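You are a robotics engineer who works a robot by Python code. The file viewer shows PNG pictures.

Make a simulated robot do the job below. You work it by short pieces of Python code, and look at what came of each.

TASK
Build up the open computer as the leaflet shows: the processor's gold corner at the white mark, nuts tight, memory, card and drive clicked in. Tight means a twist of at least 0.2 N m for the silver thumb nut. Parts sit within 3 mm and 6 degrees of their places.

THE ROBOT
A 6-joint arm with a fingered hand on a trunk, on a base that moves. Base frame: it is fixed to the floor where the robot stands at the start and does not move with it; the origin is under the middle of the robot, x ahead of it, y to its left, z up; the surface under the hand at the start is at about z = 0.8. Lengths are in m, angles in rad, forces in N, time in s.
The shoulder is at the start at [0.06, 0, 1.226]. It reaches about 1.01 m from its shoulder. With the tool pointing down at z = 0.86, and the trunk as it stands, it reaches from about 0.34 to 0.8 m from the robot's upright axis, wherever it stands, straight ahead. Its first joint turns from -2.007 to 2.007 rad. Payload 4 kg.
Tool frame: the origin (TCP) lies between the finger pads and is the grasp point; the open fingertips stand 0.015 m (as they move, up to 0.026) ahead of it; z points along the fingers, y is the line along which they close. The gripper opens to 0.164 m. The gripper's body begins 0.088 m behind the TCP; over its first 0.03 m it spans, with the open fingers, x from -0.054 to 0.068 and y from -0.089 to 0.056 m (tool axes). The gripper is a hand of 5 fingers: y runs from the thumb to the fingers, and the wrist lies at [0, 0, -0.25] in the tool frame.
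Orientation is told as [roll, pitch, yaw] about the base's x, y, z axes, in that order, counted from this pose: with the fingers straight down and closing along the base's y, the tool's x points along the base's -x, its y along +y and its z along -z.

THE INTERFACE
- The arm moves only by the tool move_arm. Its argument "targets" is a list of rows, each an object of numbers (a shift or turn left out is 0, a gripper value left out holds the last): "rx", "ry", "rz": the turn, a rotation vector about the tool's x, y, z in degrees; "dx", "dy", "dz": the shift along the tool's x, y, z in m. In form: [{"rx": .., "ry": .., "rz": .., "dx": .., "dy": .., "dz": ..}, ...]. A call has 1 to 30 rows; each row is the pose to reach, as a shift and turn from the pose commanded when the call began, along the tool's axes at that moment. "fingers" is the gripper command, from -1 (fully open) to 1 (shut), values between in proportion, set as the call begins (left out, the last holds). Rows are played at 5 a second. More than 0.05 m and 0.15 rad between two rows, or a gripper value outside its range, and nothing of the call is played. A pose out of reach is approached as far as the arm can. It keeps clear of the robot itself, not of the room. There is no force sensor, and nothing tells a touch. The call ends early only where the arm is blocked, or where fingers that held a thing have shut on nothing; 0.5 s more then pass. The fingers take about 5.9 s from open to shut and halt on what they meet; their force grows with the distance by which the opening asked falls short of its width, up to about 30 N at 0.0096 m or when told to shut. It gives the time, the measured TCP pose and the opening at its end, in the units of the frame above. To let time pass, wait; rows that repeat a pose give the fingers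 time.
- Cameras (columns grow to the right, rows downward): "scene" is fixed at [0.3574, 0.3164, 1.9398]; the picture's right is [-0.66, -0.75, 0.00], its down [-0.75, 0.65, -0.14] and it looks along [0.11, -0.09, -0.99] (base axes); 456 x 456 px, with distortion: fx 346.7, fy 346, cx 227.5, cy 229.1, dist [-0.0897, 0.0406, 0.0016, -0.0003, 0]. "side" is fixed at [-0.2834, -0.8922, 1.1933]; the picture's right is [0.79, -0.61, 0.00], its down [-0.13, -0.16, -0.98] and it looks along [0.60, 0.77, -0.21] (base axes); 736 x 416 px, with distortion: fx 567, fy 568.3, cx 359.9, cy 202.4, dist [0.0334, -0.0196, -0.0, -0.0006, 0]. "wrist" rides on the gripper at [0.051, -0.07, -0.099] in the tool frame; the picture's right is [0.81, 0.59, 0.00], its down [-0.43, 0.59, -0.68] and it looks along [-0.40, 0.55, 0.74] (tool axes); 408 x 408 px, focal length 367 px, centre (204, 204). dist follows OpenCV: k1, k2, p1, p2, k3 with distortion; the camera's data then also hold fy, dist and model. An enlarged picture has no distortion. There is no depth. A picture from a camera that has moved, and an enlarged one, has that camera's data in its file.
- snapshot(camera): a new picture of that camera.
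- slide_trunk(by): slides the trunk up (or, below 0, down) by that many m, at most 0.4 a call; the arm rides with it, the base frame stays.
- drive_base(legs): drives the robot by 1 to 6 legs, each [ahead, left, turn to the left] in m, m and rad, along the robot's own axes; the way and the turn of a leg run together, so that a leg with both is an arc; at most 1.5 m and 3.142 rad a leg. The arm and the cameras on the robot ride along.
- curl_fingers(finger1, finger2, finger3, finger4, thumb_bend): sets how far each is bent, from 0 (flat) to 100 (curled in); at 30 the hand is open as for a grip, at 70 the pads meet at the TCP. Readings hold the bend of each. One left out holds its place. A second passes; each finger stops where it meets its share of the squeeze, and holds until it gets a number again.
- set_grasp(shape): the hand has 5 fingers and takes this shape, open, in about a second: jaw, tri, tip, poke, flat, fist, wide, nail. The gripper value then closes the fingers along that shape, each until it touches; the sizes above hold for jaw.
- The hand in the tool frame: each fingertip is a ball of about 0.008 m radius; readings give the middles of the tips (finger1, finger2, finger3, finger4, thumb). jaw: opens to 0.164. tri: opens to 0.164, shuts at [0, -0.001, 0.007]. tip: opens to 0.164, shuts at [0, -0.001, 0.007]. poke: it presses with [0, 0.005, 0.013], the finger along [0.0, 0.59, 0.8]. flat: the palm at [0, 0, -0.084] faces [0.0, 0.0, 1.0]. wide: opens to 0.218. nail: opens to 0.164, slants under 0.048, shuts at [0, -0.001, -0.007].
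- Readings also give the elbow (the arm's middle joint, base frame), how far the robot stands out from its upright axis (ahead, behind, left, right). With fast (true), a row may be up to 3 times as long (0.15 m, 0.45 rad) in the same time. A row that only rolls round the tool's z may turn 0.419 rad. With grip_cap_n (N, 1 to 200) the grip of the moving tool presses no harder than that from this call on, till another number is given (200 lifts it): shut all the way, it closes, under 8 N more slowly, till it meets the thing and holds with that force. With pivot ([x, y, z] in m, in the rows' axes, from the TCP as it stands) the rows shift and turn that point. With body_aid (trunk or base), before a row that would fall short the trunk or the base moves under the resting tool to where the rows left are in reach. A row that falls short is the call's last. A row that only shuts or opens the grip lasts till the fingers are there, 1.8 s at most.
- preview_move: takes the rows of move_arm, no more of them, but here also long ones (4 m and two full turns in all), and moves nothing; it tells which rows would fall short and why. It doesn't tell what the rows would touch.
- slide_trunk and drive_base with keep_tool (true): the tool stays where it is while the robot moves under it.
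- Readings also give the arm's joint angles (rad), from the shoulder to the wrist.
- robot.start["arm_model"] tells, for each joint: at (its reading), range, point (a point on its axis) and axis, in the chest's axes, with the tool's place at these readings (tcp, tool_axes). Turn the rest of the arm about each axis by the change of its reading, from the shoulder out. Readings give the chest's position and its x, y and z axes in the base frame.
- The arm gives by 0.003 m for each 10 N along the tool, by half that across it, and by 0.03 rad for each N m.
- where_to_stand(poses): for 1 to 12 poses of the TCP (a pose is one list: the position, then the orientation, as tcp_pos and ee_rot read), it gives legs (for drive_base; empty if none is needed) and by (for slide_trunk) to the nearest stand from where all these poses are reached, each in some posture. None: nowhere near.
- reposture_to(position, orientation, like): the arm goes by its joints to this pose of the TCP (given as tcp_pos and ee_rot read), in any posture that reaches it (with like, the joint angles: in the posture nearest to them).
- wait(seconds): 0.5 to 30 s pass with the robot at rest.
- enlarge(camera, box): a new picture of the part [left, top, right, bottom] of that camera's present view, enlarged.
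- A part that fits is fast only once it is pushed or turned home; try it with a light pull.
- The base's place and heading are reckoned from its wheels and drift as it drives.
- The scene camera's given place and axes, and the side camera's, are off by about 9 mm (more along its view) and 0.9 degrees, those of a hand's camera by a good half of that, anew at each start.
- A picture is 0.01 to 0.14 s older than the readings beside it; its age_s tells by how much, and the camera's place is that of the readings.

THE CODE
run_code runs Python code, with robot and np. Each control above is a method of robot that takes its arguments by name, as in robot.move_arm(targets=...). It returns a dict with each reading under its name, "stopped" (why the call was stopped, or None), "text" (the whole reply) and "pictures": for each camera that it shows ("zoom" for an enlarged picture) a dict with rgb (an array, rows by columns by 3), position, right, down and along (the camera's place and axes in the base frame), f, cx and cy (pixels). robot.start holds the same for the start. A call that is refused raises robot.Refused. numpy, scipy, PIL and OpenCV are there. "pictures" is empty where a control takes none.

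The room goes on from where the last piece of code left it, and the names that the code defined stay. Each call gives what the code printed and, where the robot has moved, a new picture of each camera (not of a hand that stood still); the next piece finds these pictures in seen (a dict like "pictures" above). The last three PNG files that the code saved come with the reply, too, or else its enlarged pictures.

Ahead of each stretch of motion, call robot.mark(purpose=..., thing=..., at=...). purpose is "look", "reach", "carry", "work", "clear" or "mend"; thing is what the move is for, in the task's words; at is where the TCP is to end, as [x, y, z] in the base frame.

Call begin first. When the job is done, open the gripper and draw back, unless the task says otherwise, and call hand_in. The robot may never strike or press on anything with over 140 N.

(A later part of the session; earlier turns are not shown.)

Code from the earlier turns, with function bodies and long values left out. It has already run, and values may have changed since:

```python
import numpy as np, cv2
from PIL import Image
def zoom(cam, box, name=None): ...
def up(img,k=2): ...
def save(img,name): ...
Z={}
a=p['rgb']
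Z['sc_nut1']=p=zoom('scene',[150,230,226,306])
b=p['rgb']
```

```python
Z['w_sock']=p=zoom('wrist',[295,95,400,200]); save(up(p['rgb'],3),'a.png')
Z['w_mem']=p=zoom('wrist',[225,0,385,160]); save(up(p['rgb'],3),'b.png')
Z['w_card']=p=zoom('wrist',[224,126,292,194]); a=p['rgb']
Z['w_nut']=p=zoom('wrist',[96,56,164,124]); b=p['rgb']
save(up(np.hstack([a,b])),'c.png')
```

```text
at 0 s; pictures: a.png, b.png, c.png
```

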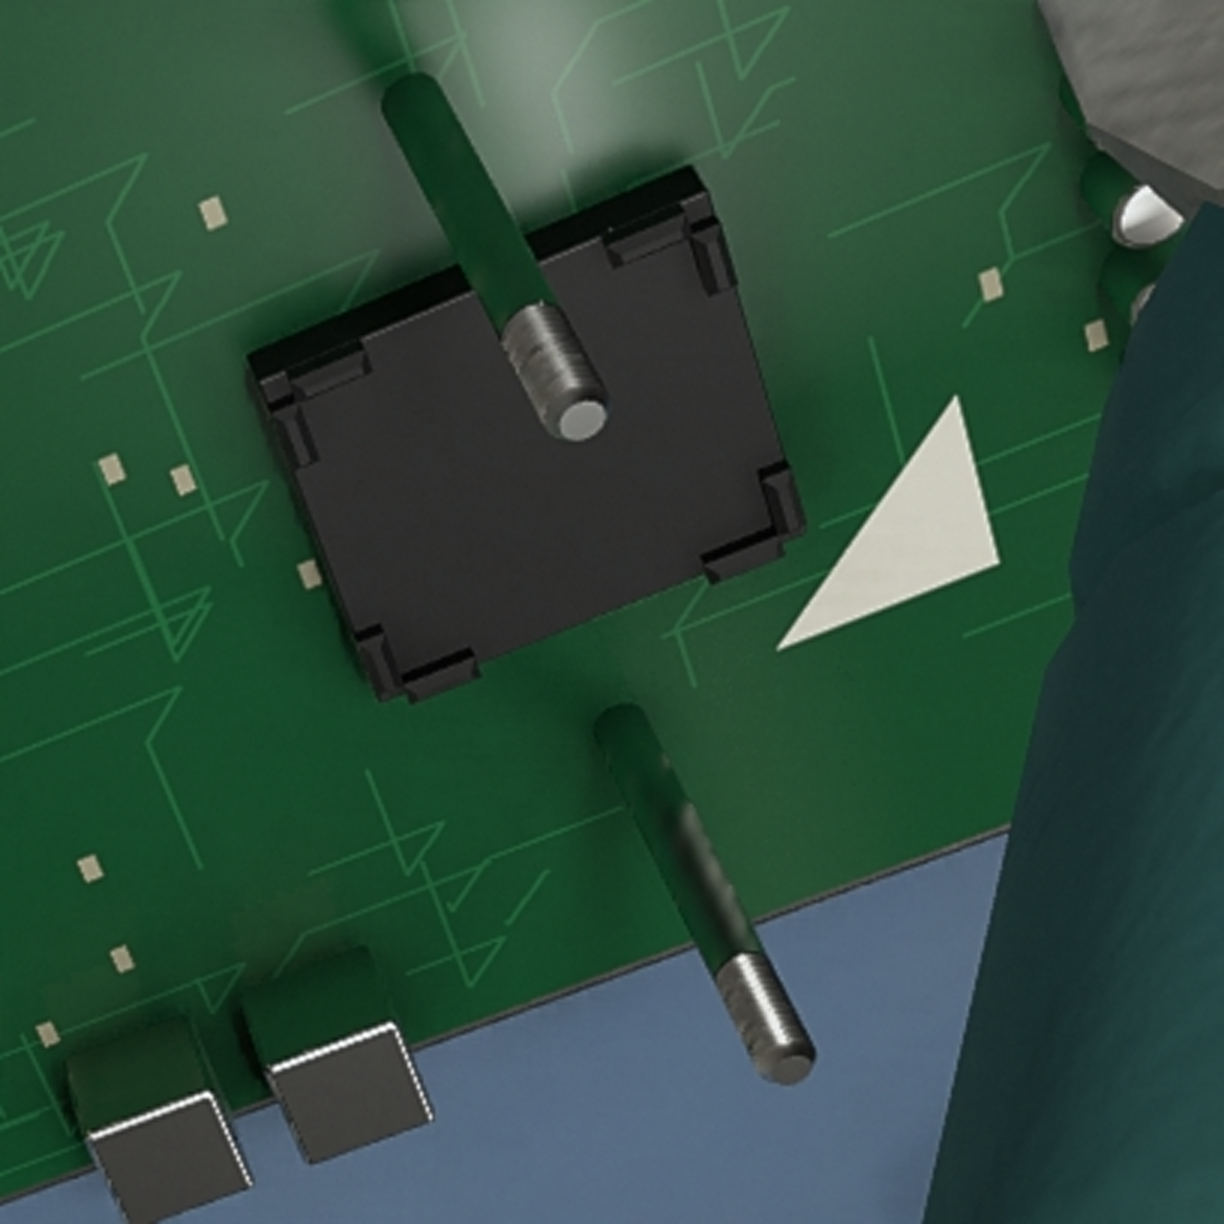

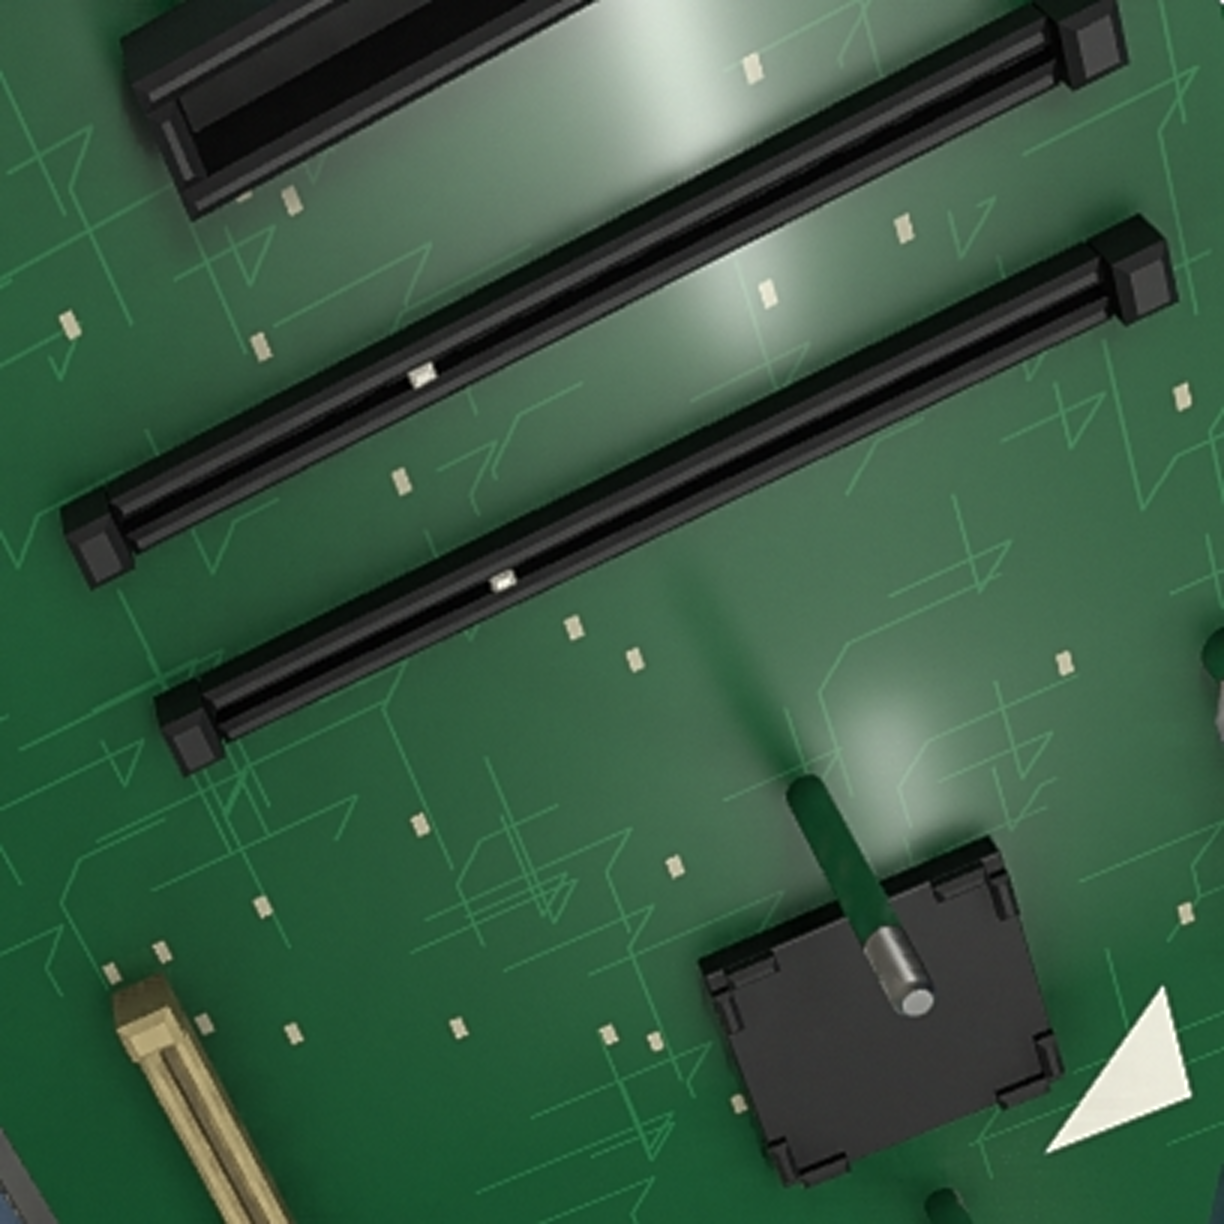

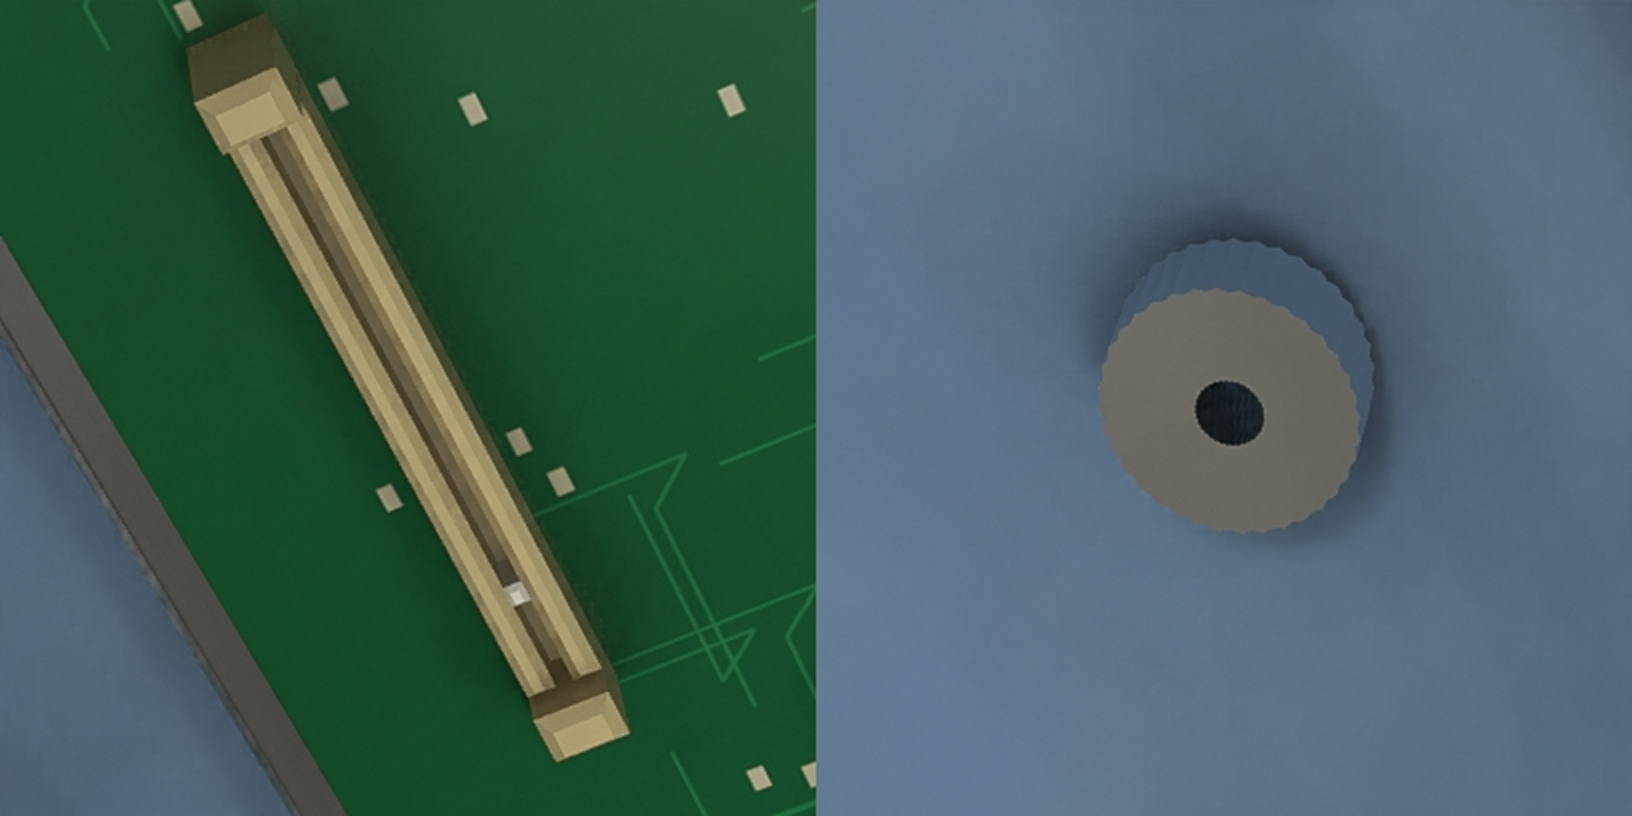

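```python
import time, pickle, os
print(os.getcwd())
from scipy.spatial.transform import Rotation as Rot
from scipy.optimize import least_squares
from scipy import ndimage as ndi
np.set_printoptions(precision=4, suppress=True, linewidth=160)
def camR(p):
    M=np.array([p['right'],p['down'],p['along']],float).T
    u,s,vt=np.linalg.svd(M); return u@vt
for k,p in Z.items(): print(k,p['rgb'].shape,p['f'],p['cx'],p['cy'],p['position'],p['right'],p['down'],p['along'])
for k,p in robot.start['pictures'].items(): print(k,{a:b for a,b in p.items() if a!='rgb'})
print(robot.start['tcp_pos'],robot.start['ee_rot'])
t=time.time(); r=robot.enlarge(camera='scene',box=[200,120,276,196]); print(time.time()-t, r.keys(), r['text'])
Z['sc_nut2']=r['pictures']['zoom']
```

```text
/workdir/runs/start0
side_board (416, 736, 3) 3377.5 489.1 -15.4 [-0.2834 -0.8922  1.1933] [ 0.7895 -0.6138  0.    ] [-0.1271 -0.1635 -0.9783] [ 0.6005  0.7724 -0.2071]
side_parts (416, 736, 3) 3381.5 12.9 -211.8 [-0.2834 -0.8922  1.1933] [ 0.7895 -0.6138  0.    ] [-0.1271 -0.1635 -0.9783] [ 0.6005  0.7724 -0.2071]
side_cpu (416, 736, 3) 3381.5 -295.9 -401.3 [-0.2834 -0.8922  1.1933] [ 0.7895 -0.6138  0.    ] [-0.1271 -0.1635 -0.9783] [ 0.6005  0.7724 -0.2071]
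side_cool (416, 736, 3) 3377.5 804.3 133.2 [-0.2834 -0.8922  1.1933] [ 0.7895 -0.6138  0.    ] [-0.1271 -0.1635 -0.9783] [ 0.6005  0.7724 -0.2071]
sc_b1 (456, 456, 3) 2072.0 273.0 222.8 [0.3574 0.3164 1.9398] [-0.658 -0.753  0.   ] [-0.7454  0.6514 -0.1418] [ 0.1068 -0.0933 -0.9899]
sc_b2 (456, 456, 3) 2060.5 57.2 402.7 [0.3574 0.3164 1.9398] [-0.658 -0.753  0.   ] [-0.7454  0.6514 -0.1418] [ 0.1068 -0.0933 -0.9899]
sc_p1 (456, 456, 3) 2028.9 -213.9 579.8 [0.3574 0.3164 1.9398] [-0.658 -0.753  0.   ] [-0.7454  0.6514 -0.1418] [ 0.1068 -0.0933 -0.9899]
sc_p2 (456, 456, 3) 1991.8 -389.9 704.8 [0.3574 0.3164 1.9398] [-0.658 -0.753  0.   ] [-0.7454  0.6514 -0.1418] [ 0.1068 -0.0933 -0.9899]
sc_cool (456, 456, 3) 2011.3 802.0 -225.9 [0.3574 0.3164 1.9398] [-0.658 -0.753  0.   ] [-0.7454  0.6514 -0.1418] [ 0.1068 -0.0933 -0.9899]
sc_nut1 (456, 456, 3) 2060.5 464.5 -5.2 [0.3574 0.3164 1.9398] [-0.658 -0.753  0.   ] [-0.7454  0.6514 -0.1418] [ 0.1068 -0.0933 -0.9899]
w_sock (408, 408, 3) 1427.6 -353.6 423.5 [ 0.4688 -0.0632  1.2075] [-0.8085  0.5885  0.0008] [0.4341 0.5954 0.676 ] [ 0.3974  0.5469 -0.7369]
w_mem (408, 408, 3) 936.8 -53.5 520.2 [ 0.4688 -0.0632  1.2075] [-0.8085  0.5885  0.0008] [0.4341 0.5954 0.676 ] [ 0.3974  0.5469 -0.7369]
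w_card (408, 408, 3) 2204.3 -120.0 468.0 [ 0.4688 -0.0632  1.2075] [-0.8085  0.5885  0.0008] [0.4341 0.5954 0.676 ] [ 0.3974  0.5469 -0.7369]
w_nut (408, 408, 3) 2204.3 648.0 888.0 [ 0.4688 -0.0632  1.2075] [-0.8085  0.5885  0.0008] [0.4341 0.5954 0.676 ] [ 0.3974  0.5469 -0.7369]
scene {'position': array([0.3574, 0.3164, 1.9398]), 'right': array([-0.658, -0.753,  0.   ]), 'down': array([-0.7454,  0.6514, -0.1418]), 'along': array([ 0.1068, -0.0933, -0.9899]), 'f': 346.7, 'cx': 227.5, 'cy': 229.1, 'fy': 346.0, 'dist': array([-0.0897,  0.0406,  0.0016, -0.0003,  0.    ]), 'model': 'radial', 'age_s': 0.042}
wrist {'position': array([ 0.4688, -0.0632,  1.2075]), 'right': array([-0.8085,  0.5885,  0.0008]), 'down': array([0.4341, 0.5954, 0.676 ]), 'along': array([ 0.3974,  0.5469, -0.7369]), 'f': 367.4, 'cx': 204.0, 'cy': 204.0, 'age_s': 0.023}
side {'position': array([-0.2834, -0.8922,  1.1933]), 'right': array([ 0.7895, -0.6138,  0.    ]), 'down': array([-0.1271, -0.1635, -0.9783]), 'along': array([ 0.6005,  0.7724, -0.2071]), 'f': 567.0, 'cx': 359.9, 'cy': 202.4, 'fy': 568.3, 'dist': array([ 0.0334, -0.0196, -0.    , -0.0006,  0.    ]), 'model': 'radial', 'age_s': 0.039}
[0.5183, 0.0076, 1.1092] [-0.002, 0.002, 0.0]
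0.49326443672180176 dict_keys(['stopped', 'text', '5.89 times; it has an f, cx and cy of its own', 'pictures']) 5.89 times; it has an f, cx and cy of its own
at 0 s; pictures: 022_zoom.png
```

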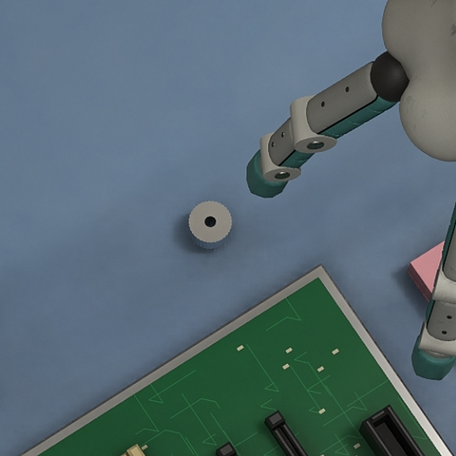

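```python
FM={'scene':2080.,'side':3400.,'wrist':2204.3}
TILE={'scene':(76,76),'side':(123,70),'wrist':(68,68)}
SZ={'scene':(456,456),'side':(736,416),'wrist':(408,408)}
def mosaic(cam, box, k=1.0):
    tw,th=TILE[cam]; tw=int(tw*k); th=int(th*k)
    l,t,r,b=box
    nx=max(1,int(np.ceil((r-l-4)/(tw-4)))); ny=max(1,int(np.ceil((b-t-4)/(th-4))))
    xs=np.linspace(l,r-tw,nx) if nx>1 else [np.clip((l+r-tw)/2,0,SZ[cam][0]-tw)]
    ys=np.linspace(t,b-th,ny) if ny>1 else [np.clip((t+b-th)/2,0,SZ[cam][1]-th)]
    ps=[robot.enlarge(camera=cam,box=[int(x),int(y),int(x)+tw,int(y)+th])['pictures']['zoom'] for y in ys for x in xs]
    if len(ps)==1:
        p=dict(ps[0]); p['cam']=cam; return p
    F=FM[cam]/k
    ex=np.array([[(-p['cx'])/p['f'],(-p['cy'])/p['f'],(p['rgb'].shape[1]-p['cx'])/p['f'],(p['rgb'].shape[0]-p['cy'])/p['f']] for p in ps])*F
    x0,y0=np.floor(ex[:,:2].min(0)); x1,y1=np.ceil(ex[:,2:].max(0))
    W,H=int(x1-x0),int(y1-y0)
    acc=np.zeros((H,W,3),np.float32); wt=np.zeros((H,W),np.float32)
    for p in ps:
        s=F/p['f']
        M=np.array([[s,0,(0.5-p['cx'])*s-x0-0.5],[0,s,(0.5-p['cy'])*s-y0-0.5]])
        h,w=p['rgb'].shape[:2]
        wy=np.minimum(np.arange(h),np.arange(h)[::-1]); wx=np.minimum(np.arange(w),np.arange(w)[::-1])
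        ww=np.clip(np.minimum.outer(wy,wx)-1,0,20).astype(np.float32)
        im=cv2.warpAffine(p['rgb'].astype(np.float32),M,(W,H),flags=cv2.INTER_CUBIC,borderMode=cv2.BORDER_REPLICATE)
        w2=cv2.warpAffine(ww,M,(W,H))
        acc+=im*w2[...,None]; wt+=w2
    out=dict(ps[0]); out.update(rgb=np.clip(acc/np.maximum(wt,1e-6)[...,None],0,255).astype(np.uint8),f=F,cx=-x0,cy=-y0,cam=cam)
    return out
V={}
t=time.time()
V['sc0']=mosaic('scene',[100,60,385,340])
V['si0']=mosaic('side',[235,195,530,335])
V['si0h']=mosaic('side',[340,0,463,140])
V['w0']=mosaic('wrist',[100,0,408,220],k=1.5)
print(time.time()-t,[v['rgb'].shape for v in V.values()])
save(V['sc0']['rgb'],'a.png'); save(V['si0h']['rgb'],'b.png'); save(V['w0']['rgb'],'c.png')
```

```text
19.66217827796936 [(1741, 1776, 3), (837, 1771, 3), (835, 740, 3), (880, 1232, 3)]
at 0 s; pictures: a.png, b.png, c.png
```

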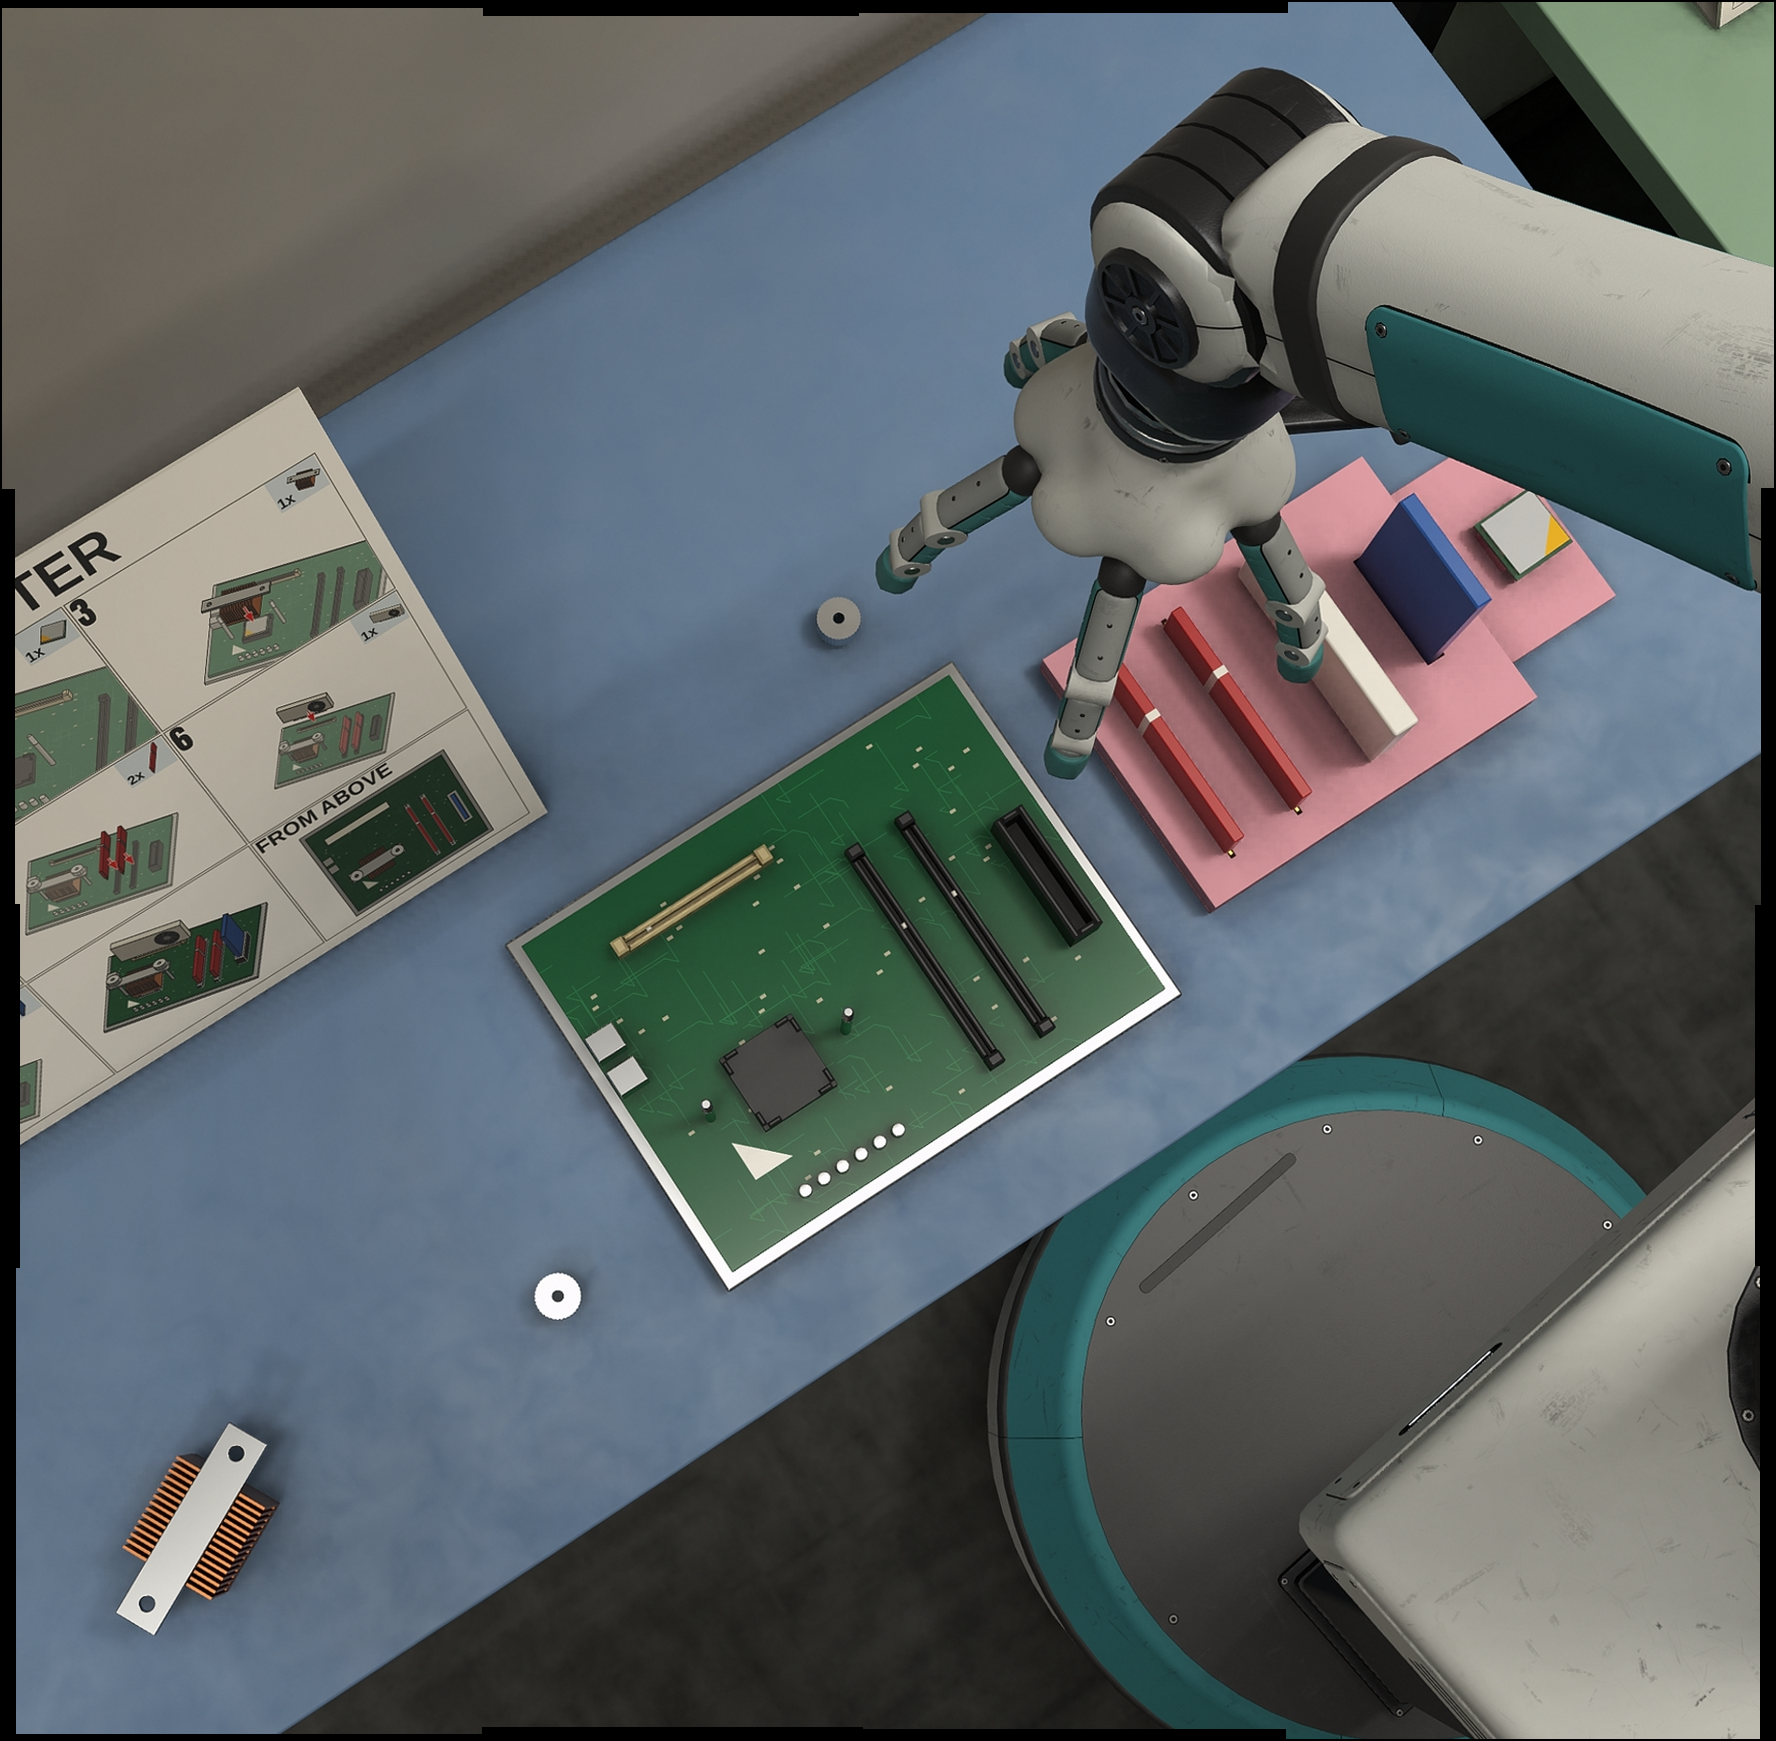

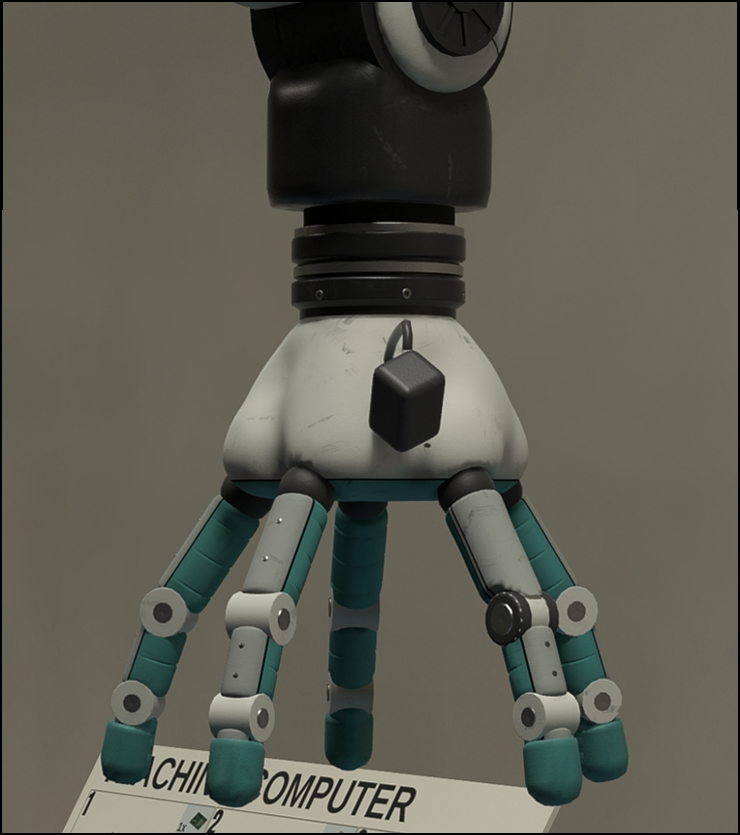

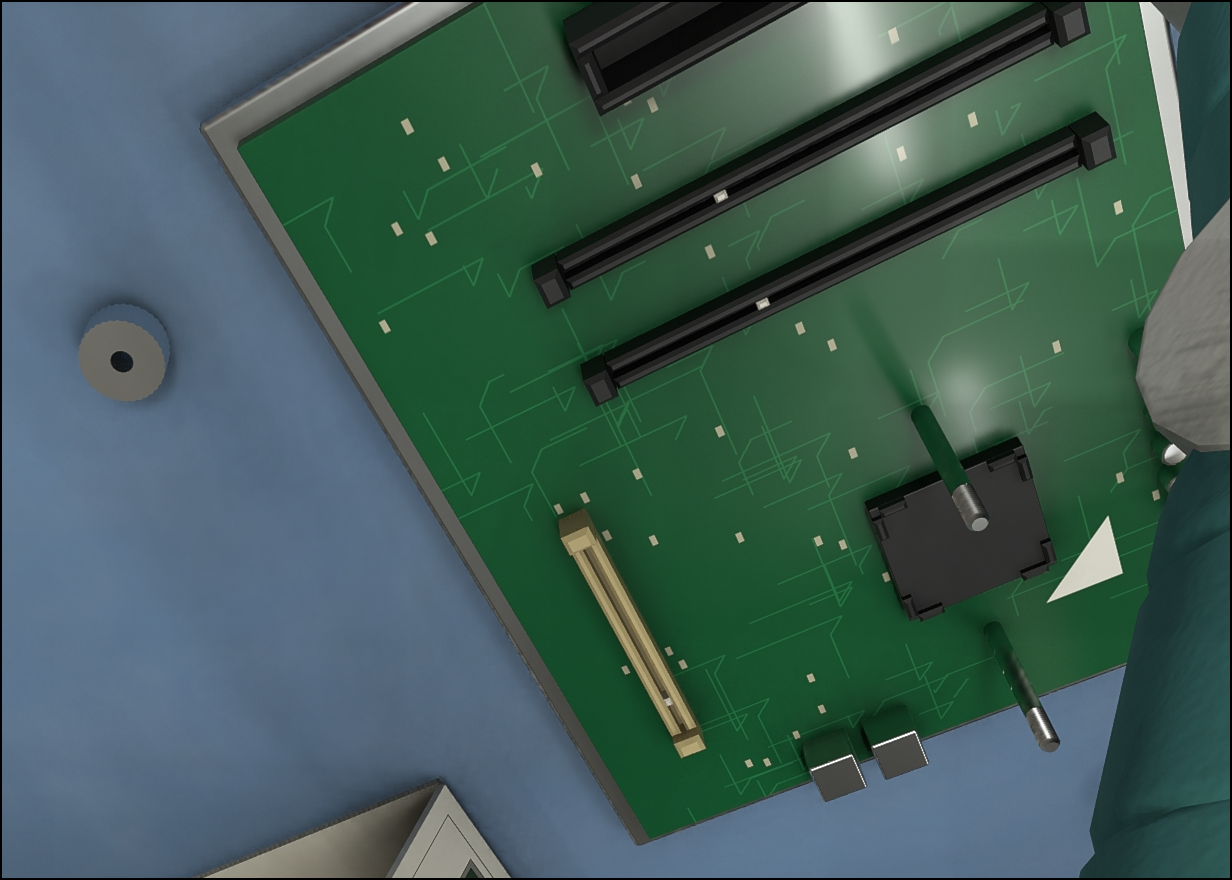

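```python
def find_pads(v, amin=10, amax=4000, ks=31):
    im=v['rgb'].astype(np.float32)
    Rr=cv2.GaussianBlur(im[...,0],(0,0),0.6)
    bg=cv2.medianBlur(v['rgb'],ks).astype(np.float32)
    d=Rr-bg[...,0]
    lab,n=ndi.label(d>28)
    out=[]
    for i,s in enumerate(ndi.find_objects(lab)):
        m=lab[s]==i+1; a=m.sum()
        if a<amin or a>amax: continue
        y0,y1,x0,x1=s[0].start-5,s[0].stop+5,s[1].start-5,s[1].stop+5
        if y0<3 or x0<3 or y1>im.shape[0]-3 or x1>im.shape[1]-3: continue
        mm=lab[y0:y1,x0:x1]==i+1
        m2=ndi.binary_dilation(mm,iterations=2); ring=ndi.binary_dilation(mm,iterations=4)&~m2
        sub=im[y0:y1,x0:x1]
        rc=sub[ring]
        if np.mean((rc[:,1]>rc[:,0]*1.12+2)&(rc[:,1]>rc[:,2]*1.08))<0.93: continue
        c=np.percentile(sub[mm],75,axis=0)
        if not (c[0]>0.8*c[1] and c[2]<c[1]): continue
        if a/ (m.size)<0.35: continue
        b=np.median(rc[:,0]); w=np.clip((sub[...,0]-b)/(c[0]-b),0,1); w=np.clip(w-0.15,0,0.7)*m2
        yy,xx=np.mgrid[y0:y1,x0:x1]
        out.append([(w*xx).sum()/w.sum()+0.5,(w*yy).sum()/w.sum()+0.5])
    return np.array(out)
def pose(v):
    return (v['P'],v['R']) if 'P' in v else (np.array(v['position'],float),camR(v))
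def proj(v,X,PR=None):
    P,R=PR if PR is not None else pose(v)
    c=(np.atleast_2d(X)-P)@R
    return np.c_[c[:,0]/c[:,2]*v['f']+v['cx'],c[:,1]/c[:,2]*v['f']+v['cy']]
def rays(v,uv):
    P,R=pose(v); uv=np.atleast_2d(np.array(uv,float))
    d=np.c_[(uv[:,0]-v['cx'])/v['f'],(uv[:,1]-v['cy'])/v['f'],np.ones(len(uv))]@R.T
    return P,d/np.linalg.norm(d,axis=1,keepdims=True)
def onz(v,uv,z):
    P,d=rays(v,uv); return P+d*((z-P[2])/d[:,2])[:,None]
def tri(obs):
    A=np.zeros((3,3)); b=np.zeros(3); L=[]
    for v,uv in obs:
        P,d=rays(v,uv); M=np.eye(3)-np.outer(d[0],d[0]); A+=M; b+=M@P; L.append((M,P))
    X=np.linalg.solve(A,b); return X,[round(float(np.linalg.norm(M@(X-P)))*1e3,2) for M,P in L]
def mark(img,pts,col=(255,0,0),r=6,lab=True):
    img=img.copy()
    for i,p in enumerate(pts):
        c=(int(round((p[0]-.5)*8)),int(round((p[1]-.5)*8)))
        cv2.circle(img,c,r*8,col,1,cv2.LINE_AA,3)
        if lab: cv2.putText(img,str(i),(int(p[0])+r,int(p[1])-r),cv2.FONT_HERSHEY_SIMPLEX,0.45,col,1,cv2.LINE_AA)
    return img
for k in ['sc0','si0','w0']:
    V[k]['pads']=find_pads(V[k],amin=6 if k=='si0' else 10); print(k,len(V[k]['pads']))
save(mark(V['sc0']['rgb'],V['sc0']['pads'])[640:1300,490:1200],'a.png')
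save(mark(V['si0']['rgb'],V['si0']['pads']),'b.png')
print(tri([(V['sc0'],(755.5,1179.5)),(V['w0'],(1123,573))]))
print(tri([(V['sc0'],(948,676)),(V['w0'],(239,147))]))
```

```text
sc0 39
si0 26
w0 37
(array([0.4403, 0.2703, 0.8209]), [0.44, 0.44])
(array([0.5771, 0.0095, 0.8355]), [2.44, 2.44])
at 0 s; pictures: a.png, b.png
```

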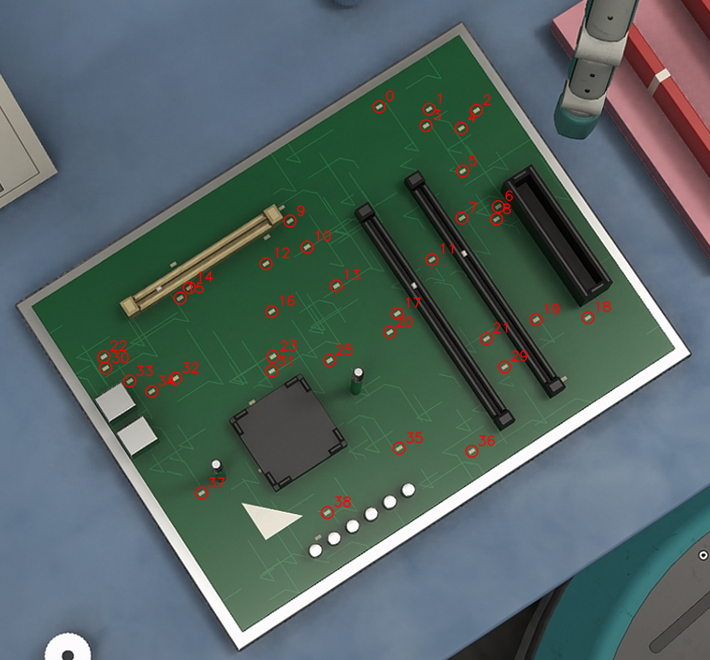

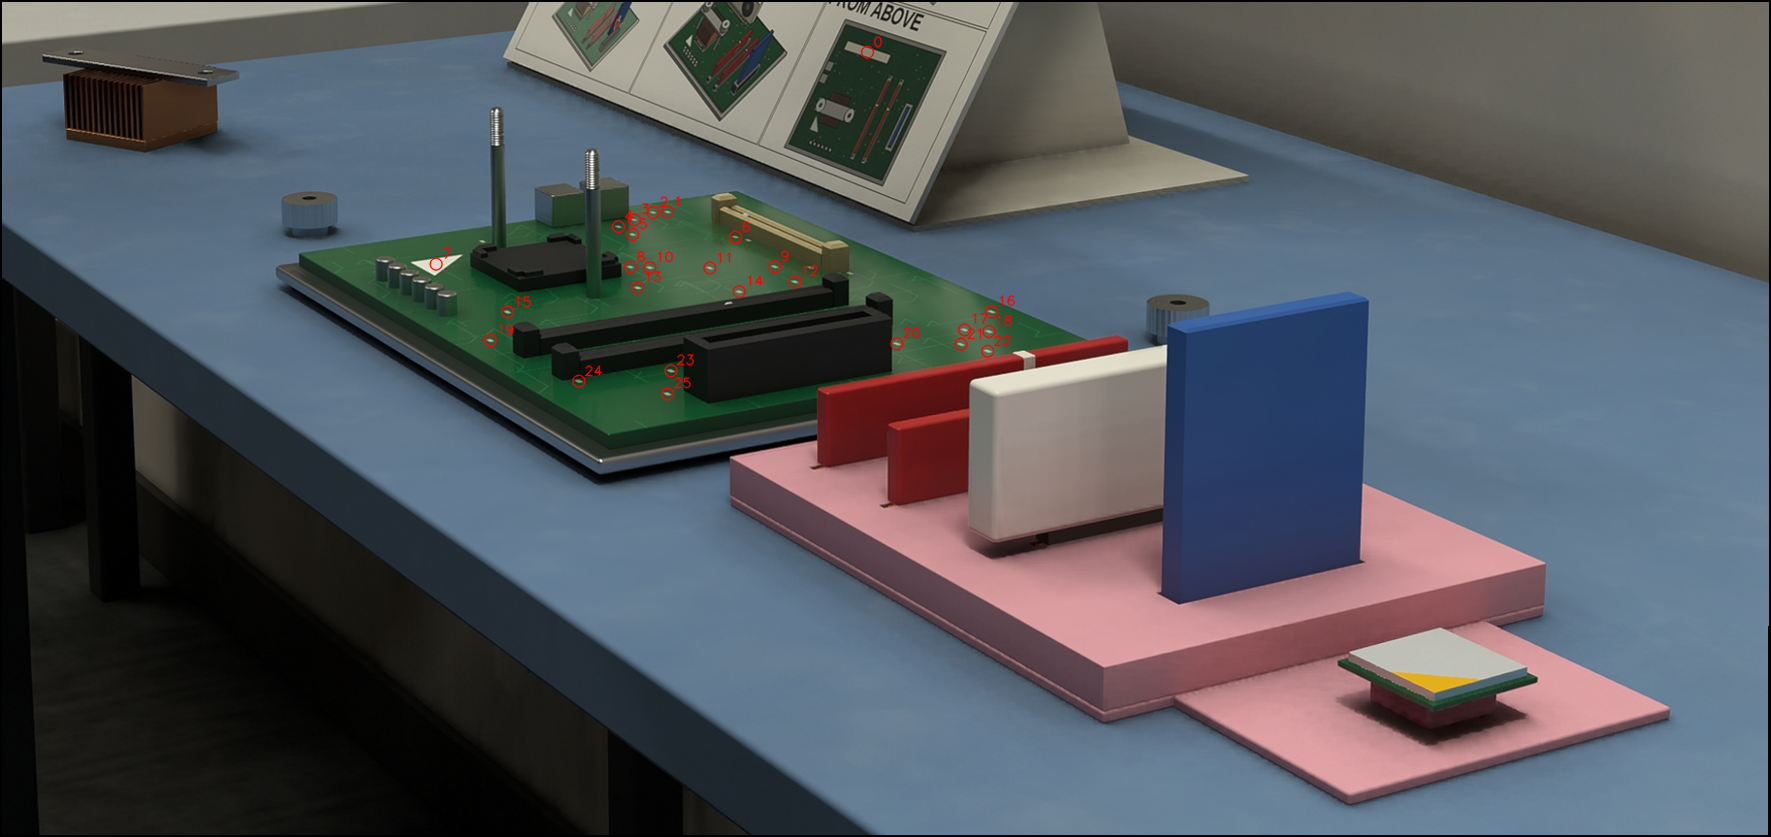

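```python
for k,p in Z.items():
    p['cam']='side' if k.startswith('side') else 'scene' if k.startswith('sc') else 'wrist'
    V[k]=p
    if p['cam']=='wrist': p['st']='s0'
V['w0']['st']='s0'
ST={'s0':dict(tcp=np.array(robot.start['tcp_pos']),rot=robot.start['ee_rot'],q=robot.start['joint angles'],P=np.array(V['w0']['position']),R=camR(V['w0']))}
OBS=[]
def ob(name,*items):
    for v,u,w,k in items: OBS.append((name,v,np.array([u,w])/k))
ob('b_tric',('sc_b1',472,693,2),('side_board',304,402,2),('w_sock',1000,563,3))
ob('b_trix',('sc_b1',425,619,2),('side_board',408,387,2),('w_sock',776,652,3))
ob('b_triy',('sc_b1',547,645,2),('side_board',352,429,2),('w_sock',957,394,3))
ob('b_c1',('sc_b1',426,876,2),('side_board',82,384,2))
ob('b_c2',('sc_b2',1764-912,672,2),('side_board',697,744,2))
ob('b_c3',('sc_b1',6,228,2),('side_board',951,261,2),('w0',651,839,1))
ob('b_c4',('sc_b2',1337-912,50,2),('w0',239,147,1))
ob('postA',('sc_b1',373,541.5,2),('side_board',475,96,2),('w_sock',789,1069,3))
ob('postB',('sc_b1',657,358,2),('side_board',664,179,2),('w_sock',582,420,3))
ob('nut1',('sc_nut1',1375.5-912,465.5,2),('side_board',102,275,2))
ob('nut2',('sc0',838.7,618.3,1),('side_parts',878,91,2),('w_nut',1229.5-816,413,2))
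ob('hole1',('sc_cool',527,317,2),('side_cool',527,321,2))
ob('hole2',('sc_cool',354.5,607.5,2),('side_cool',269,284,2))
ob('cpu_g',('sc_p2',1619-912,420,2),('side_cpu',771,488,2))
ob('cpu_a',('sc_p2',1524-912,485,2),('side_cpu',600,407,2))
ob('cpu_b',('sc_p2',1450-912,391,2),('side_cpu',782,359,2))
ob('mat1',('sc_p2',1707-912,526,2),('side_cpu',601,693,2))
ob('foam1',('sc_p2',1557-912,721,2),('side_parts',731,816,2))
ob('foam2',('sc_p2',1222-912,261,2),('side_cpu',991,230,2))
ob('foam3',('sc_p1',395,870,2),('side_board',939,788,2))
ob('drv1',('sc_p2',1470-912,535,2),('side_parts',895,151,2))
ob('drv2',('sc_p2',1322-912,331,2),('side_parts',1257,88,2))
SIG={}
PTS={}; CAL={'scene':np.zeros(6),'side':np.zeros(6),'wrist':np.zeros(6)}; STC={}; ZB=[0.82]
SAMEZ=[('postA','postB'),('nut1','nut2'),('hole1','hole2'),('foam1','foam2'),('foam1','foam3'),('cpu_g','cpu_a'),('cpu_g','cpu_b')]
def rv(r): return Rot.from_rotvec(r).as_matrix()
def calpose(v,CAL,STC):
    c=CAL[v['cam']]
    if 'R0' not in v: v['R0']=camR(v)
    R0=v['R0']; P=np.array(v['position'])+R0@c[:3]; R=R0@rv(c[3:])
    if v['cam']=='wrist' and v.get('st') in STC:
        s=STC[v['st']]; t=ST[v['st']]['tcp']; D=rv(s[3:]); P=t+s[:3]+D@(P-t); R=D@R
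    return P,R
def apply_cal():
    for v in V.values(): v['P'],v['R']=calpose(v,CAL,STC)
EXTRA=[]
def BA(sp=0.001,sr=0.002,verbose=True):
    names=sorted({o[0] for o in OBS}); sts=sorted({V[o[1]]['st'] for o in OBS if V[o[1]]['cam']=='wrist'})
    for n in names:
        if n not in PTS:
            o=[(V[v],uv) for m,v,uv in OBS if m==n]
            PTS[n]=onz(o[0][0],o[0][1],ZB[0])[0] if n.startswith('b_') else tri(o)[0]
    ix={n:i for i,n in enumerate(names)}
    byv={}
    for n,v,uv in OBS: byv.setdefault(v,[]).append((ix[n],uv,(0.3 if n.startswith('b_p') else 0.7)*(2 if V[v]['cam']=='wrist' else 1),n))
    byv={v:(np.array([a[0] for a in l]),np.array([a[1] for a in l]),np.array([a[2] for a in l])[:,None],[a[3] for a in l]) for v,l in byv.items()}
    isb=np.array([n.startswith('b_') for n in names])
    x0=np.r_[CAL['scene'],CAL['side'],CAL['wrist'],ZB,np.ravel([STC.get(s,np.zeros(6)) for s in sts]),np.ravel([PTS[n] for n in names])]
    def un(x): return dict(scene=x[:6],side=x[6:12],wrist=x[12:18]),x[18],{s:x[19+6*i:25+6*i] for i,s in enumerate(sts)},x[19+6*len(sts):].reshape(-1,3)
    pr=np.array([.006,.006,.010,.009,.009,.009])
    def res(x):
        C,zb,S,X=un(x); r=[]
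        for v,(i,uv,sg,_) in byv.items(): r.append(((proj(V[v],X[i],calpose(V[v],C,S))-uv)/sg).ravel())
        r+= [C['scene']/pr,C['side']/pr,C['wrist']/(pr*.6),(X[isb,2]-zb)/3e-5]
        for s in S.values(): r+=[s[:3]/sp,s[3:]/sr]
        r.append(np.array([(X[ix[a],2]-X[ix[b],2])/1e-4 for a,b in SAMEZ]))
        for e in EXTRA: r.append(e(C,S,X,ix))
        return np.concatenate(r)
    sol=least_squares(res,x0,x_scale=1e-3,loss='soft_l1',f_scale=2.5,max_nfev=60)
    C,zb,S,X=un(sol.x); CAL.update(C); ZB[0]=zb; STC.update(S)
    for n in names: PTS[n]=X[ix[n]]
    apply_cal()
    if verbose:
        sd=np.sqrt(np.diag(np.linalg.pinv(sol.jac.T@sol.jac)))
        for j,k in enumerate(['scene','side','wrist']): print(k,CAL[k],'sd',sd[6*j:6*j+6])
        print('zb',zb,sd[18])
        for s in sts: print(s,STC[s]*1e3)
        for v,(i,uv,sg,nn) in byv.items():
            e=np.linalg.norm(proj(V[v],X[i])-uv,axis=1); print(v,len(e),'rms %.2f max %.2f %s'%(np.sqrt((e**2).mean()),e.max(),nn[e.argmax()]),end='; ')
        print()
BA(verbose=False)
pads=V['sc0']['pads']; pads=pads[(pads[:,0]>520)&(pads[:,0]<1150)]
PADW=onz(V['sc0'],pads,ZB[0]); PADN=['b_p%02d'%i for i in range(len(pads))]
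for n,uv,X in zip(PADN,pads,PADW): OBS.append((n,'sc0',uv)); PTS[n]=X
def match_pads(k,tol):
    pp=proj(V[k],np.array([PTS[n] for n in PADN])); c=0
    for n,q in zip(PADN,pp):
        d=np.linalg.norm(V[k]['pads']-q,axis=1)
        if d.min()<tol: OBS.append((n,k,V[k]['pads'][d.argmin()])); c+=1
    return c
print(match_pads('si0',3),match_pads('w0',6))
BA()
for n in PTS:
    if not n.startswith('b_p'): print(n,PTS[n])
```

```text
23 30
scene [-0.0027  0.0031  0.0063 -0.0026 -0.0013 -0.0032] sd [0.0045 0.0039 0.0063 0.0023 0.002  0.0034]
side [-0.0004  0.0035  0.0013  0.0059 -0.004   0.0014] sd [0.0043 0.0042 0.008  0.0004 0.0034 0.0008]
wrist [-0.001   0.0008 -0.0069 -0.0028 -0.0011  0.0016] sd [0.003  0.003  0.0045 0.0022 0.0031 0.003 ]
zb 0.8165096735464084 0.005048285953795925
s0 [ 0.0208 -0.1065  0.1689  0.3167 -0.1486 -0.2324]
sc_b1 7 rms 0.24 max 0.47 b_trix; side_board 10 rms 0.25 max 0.39 foam3; w_sock 5 rms 0.53 max 0.92 b_trix; sc_b2 2 rms 0.33 max 0.36 b_c4; w0 32 rms 0.15 max 0.67 b_c4; sc_nut1 1 rms 0.23 max 0.23 nut1; sc0 36 rms 0.08 max 0.34 nut2; side_parts 4 rms 0.27 max 0.51 foam1; w_nut 1 rms 0.23 max 0.23 nut2; sc_cool 2 rms 0.14 max 0.19 hole2; side_cool 2 rms 0.26 max 0.29 hole2; sc_p2 8 rms 0.38 max 0.69 cpu_g; side_cpu 5 rms 0.22 max 0.33 cpu_g; sc_p1 1 rms 0.21 max 0.21 foam3; si0 23 rms 0.06 max 0.10 b_p28; 
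b_c1 [0.4098 0.3184 0.8165]
b_c2 [0.3719 0.0402 0.8165]
b_c3 [0.6193 0.2899 0.8165]
b_c4 [0.5811 0.0114 0.8165]
b_tric [0.4389 0.2769 0.8165]
b_trix [0.4626 0.2736 0.8165]
b_triy [0.4356 0.2531 0.8165]
cpu_a [ 0.4157 -0.2662  0.8212]
cpu_b [ 0.4508 -0.2698  0.8212]
cpu_g [ 0.4122 -0.3013  0.8212]
drv1 [ 0.4109 -0.2026  0.9027]
drv2 [ 0.4792 -0.2123  0.9025]
foam1 [ 0.3578 -0.2257  0.8183]
foam2 [ 0.5242 -0.2484  0.8183]
foam3 [ 0.3874 -0.0099  0.8183]
hole1 [0.5065 0.5736 0.8387]
hole2 [0.4773 0.6556 0.8387]
mat1 [ 0.3719 -0.3074  0.8036]
nut1 [0.4611 0.3972 0.8165]
nut2 [0.6465 0.0364 0.8165]
postA [0.4806 0.273  0.8771]
postB [0.4686 0.1867 0.8771]
at 0 s; pictures: none, as the robot has not moved
```

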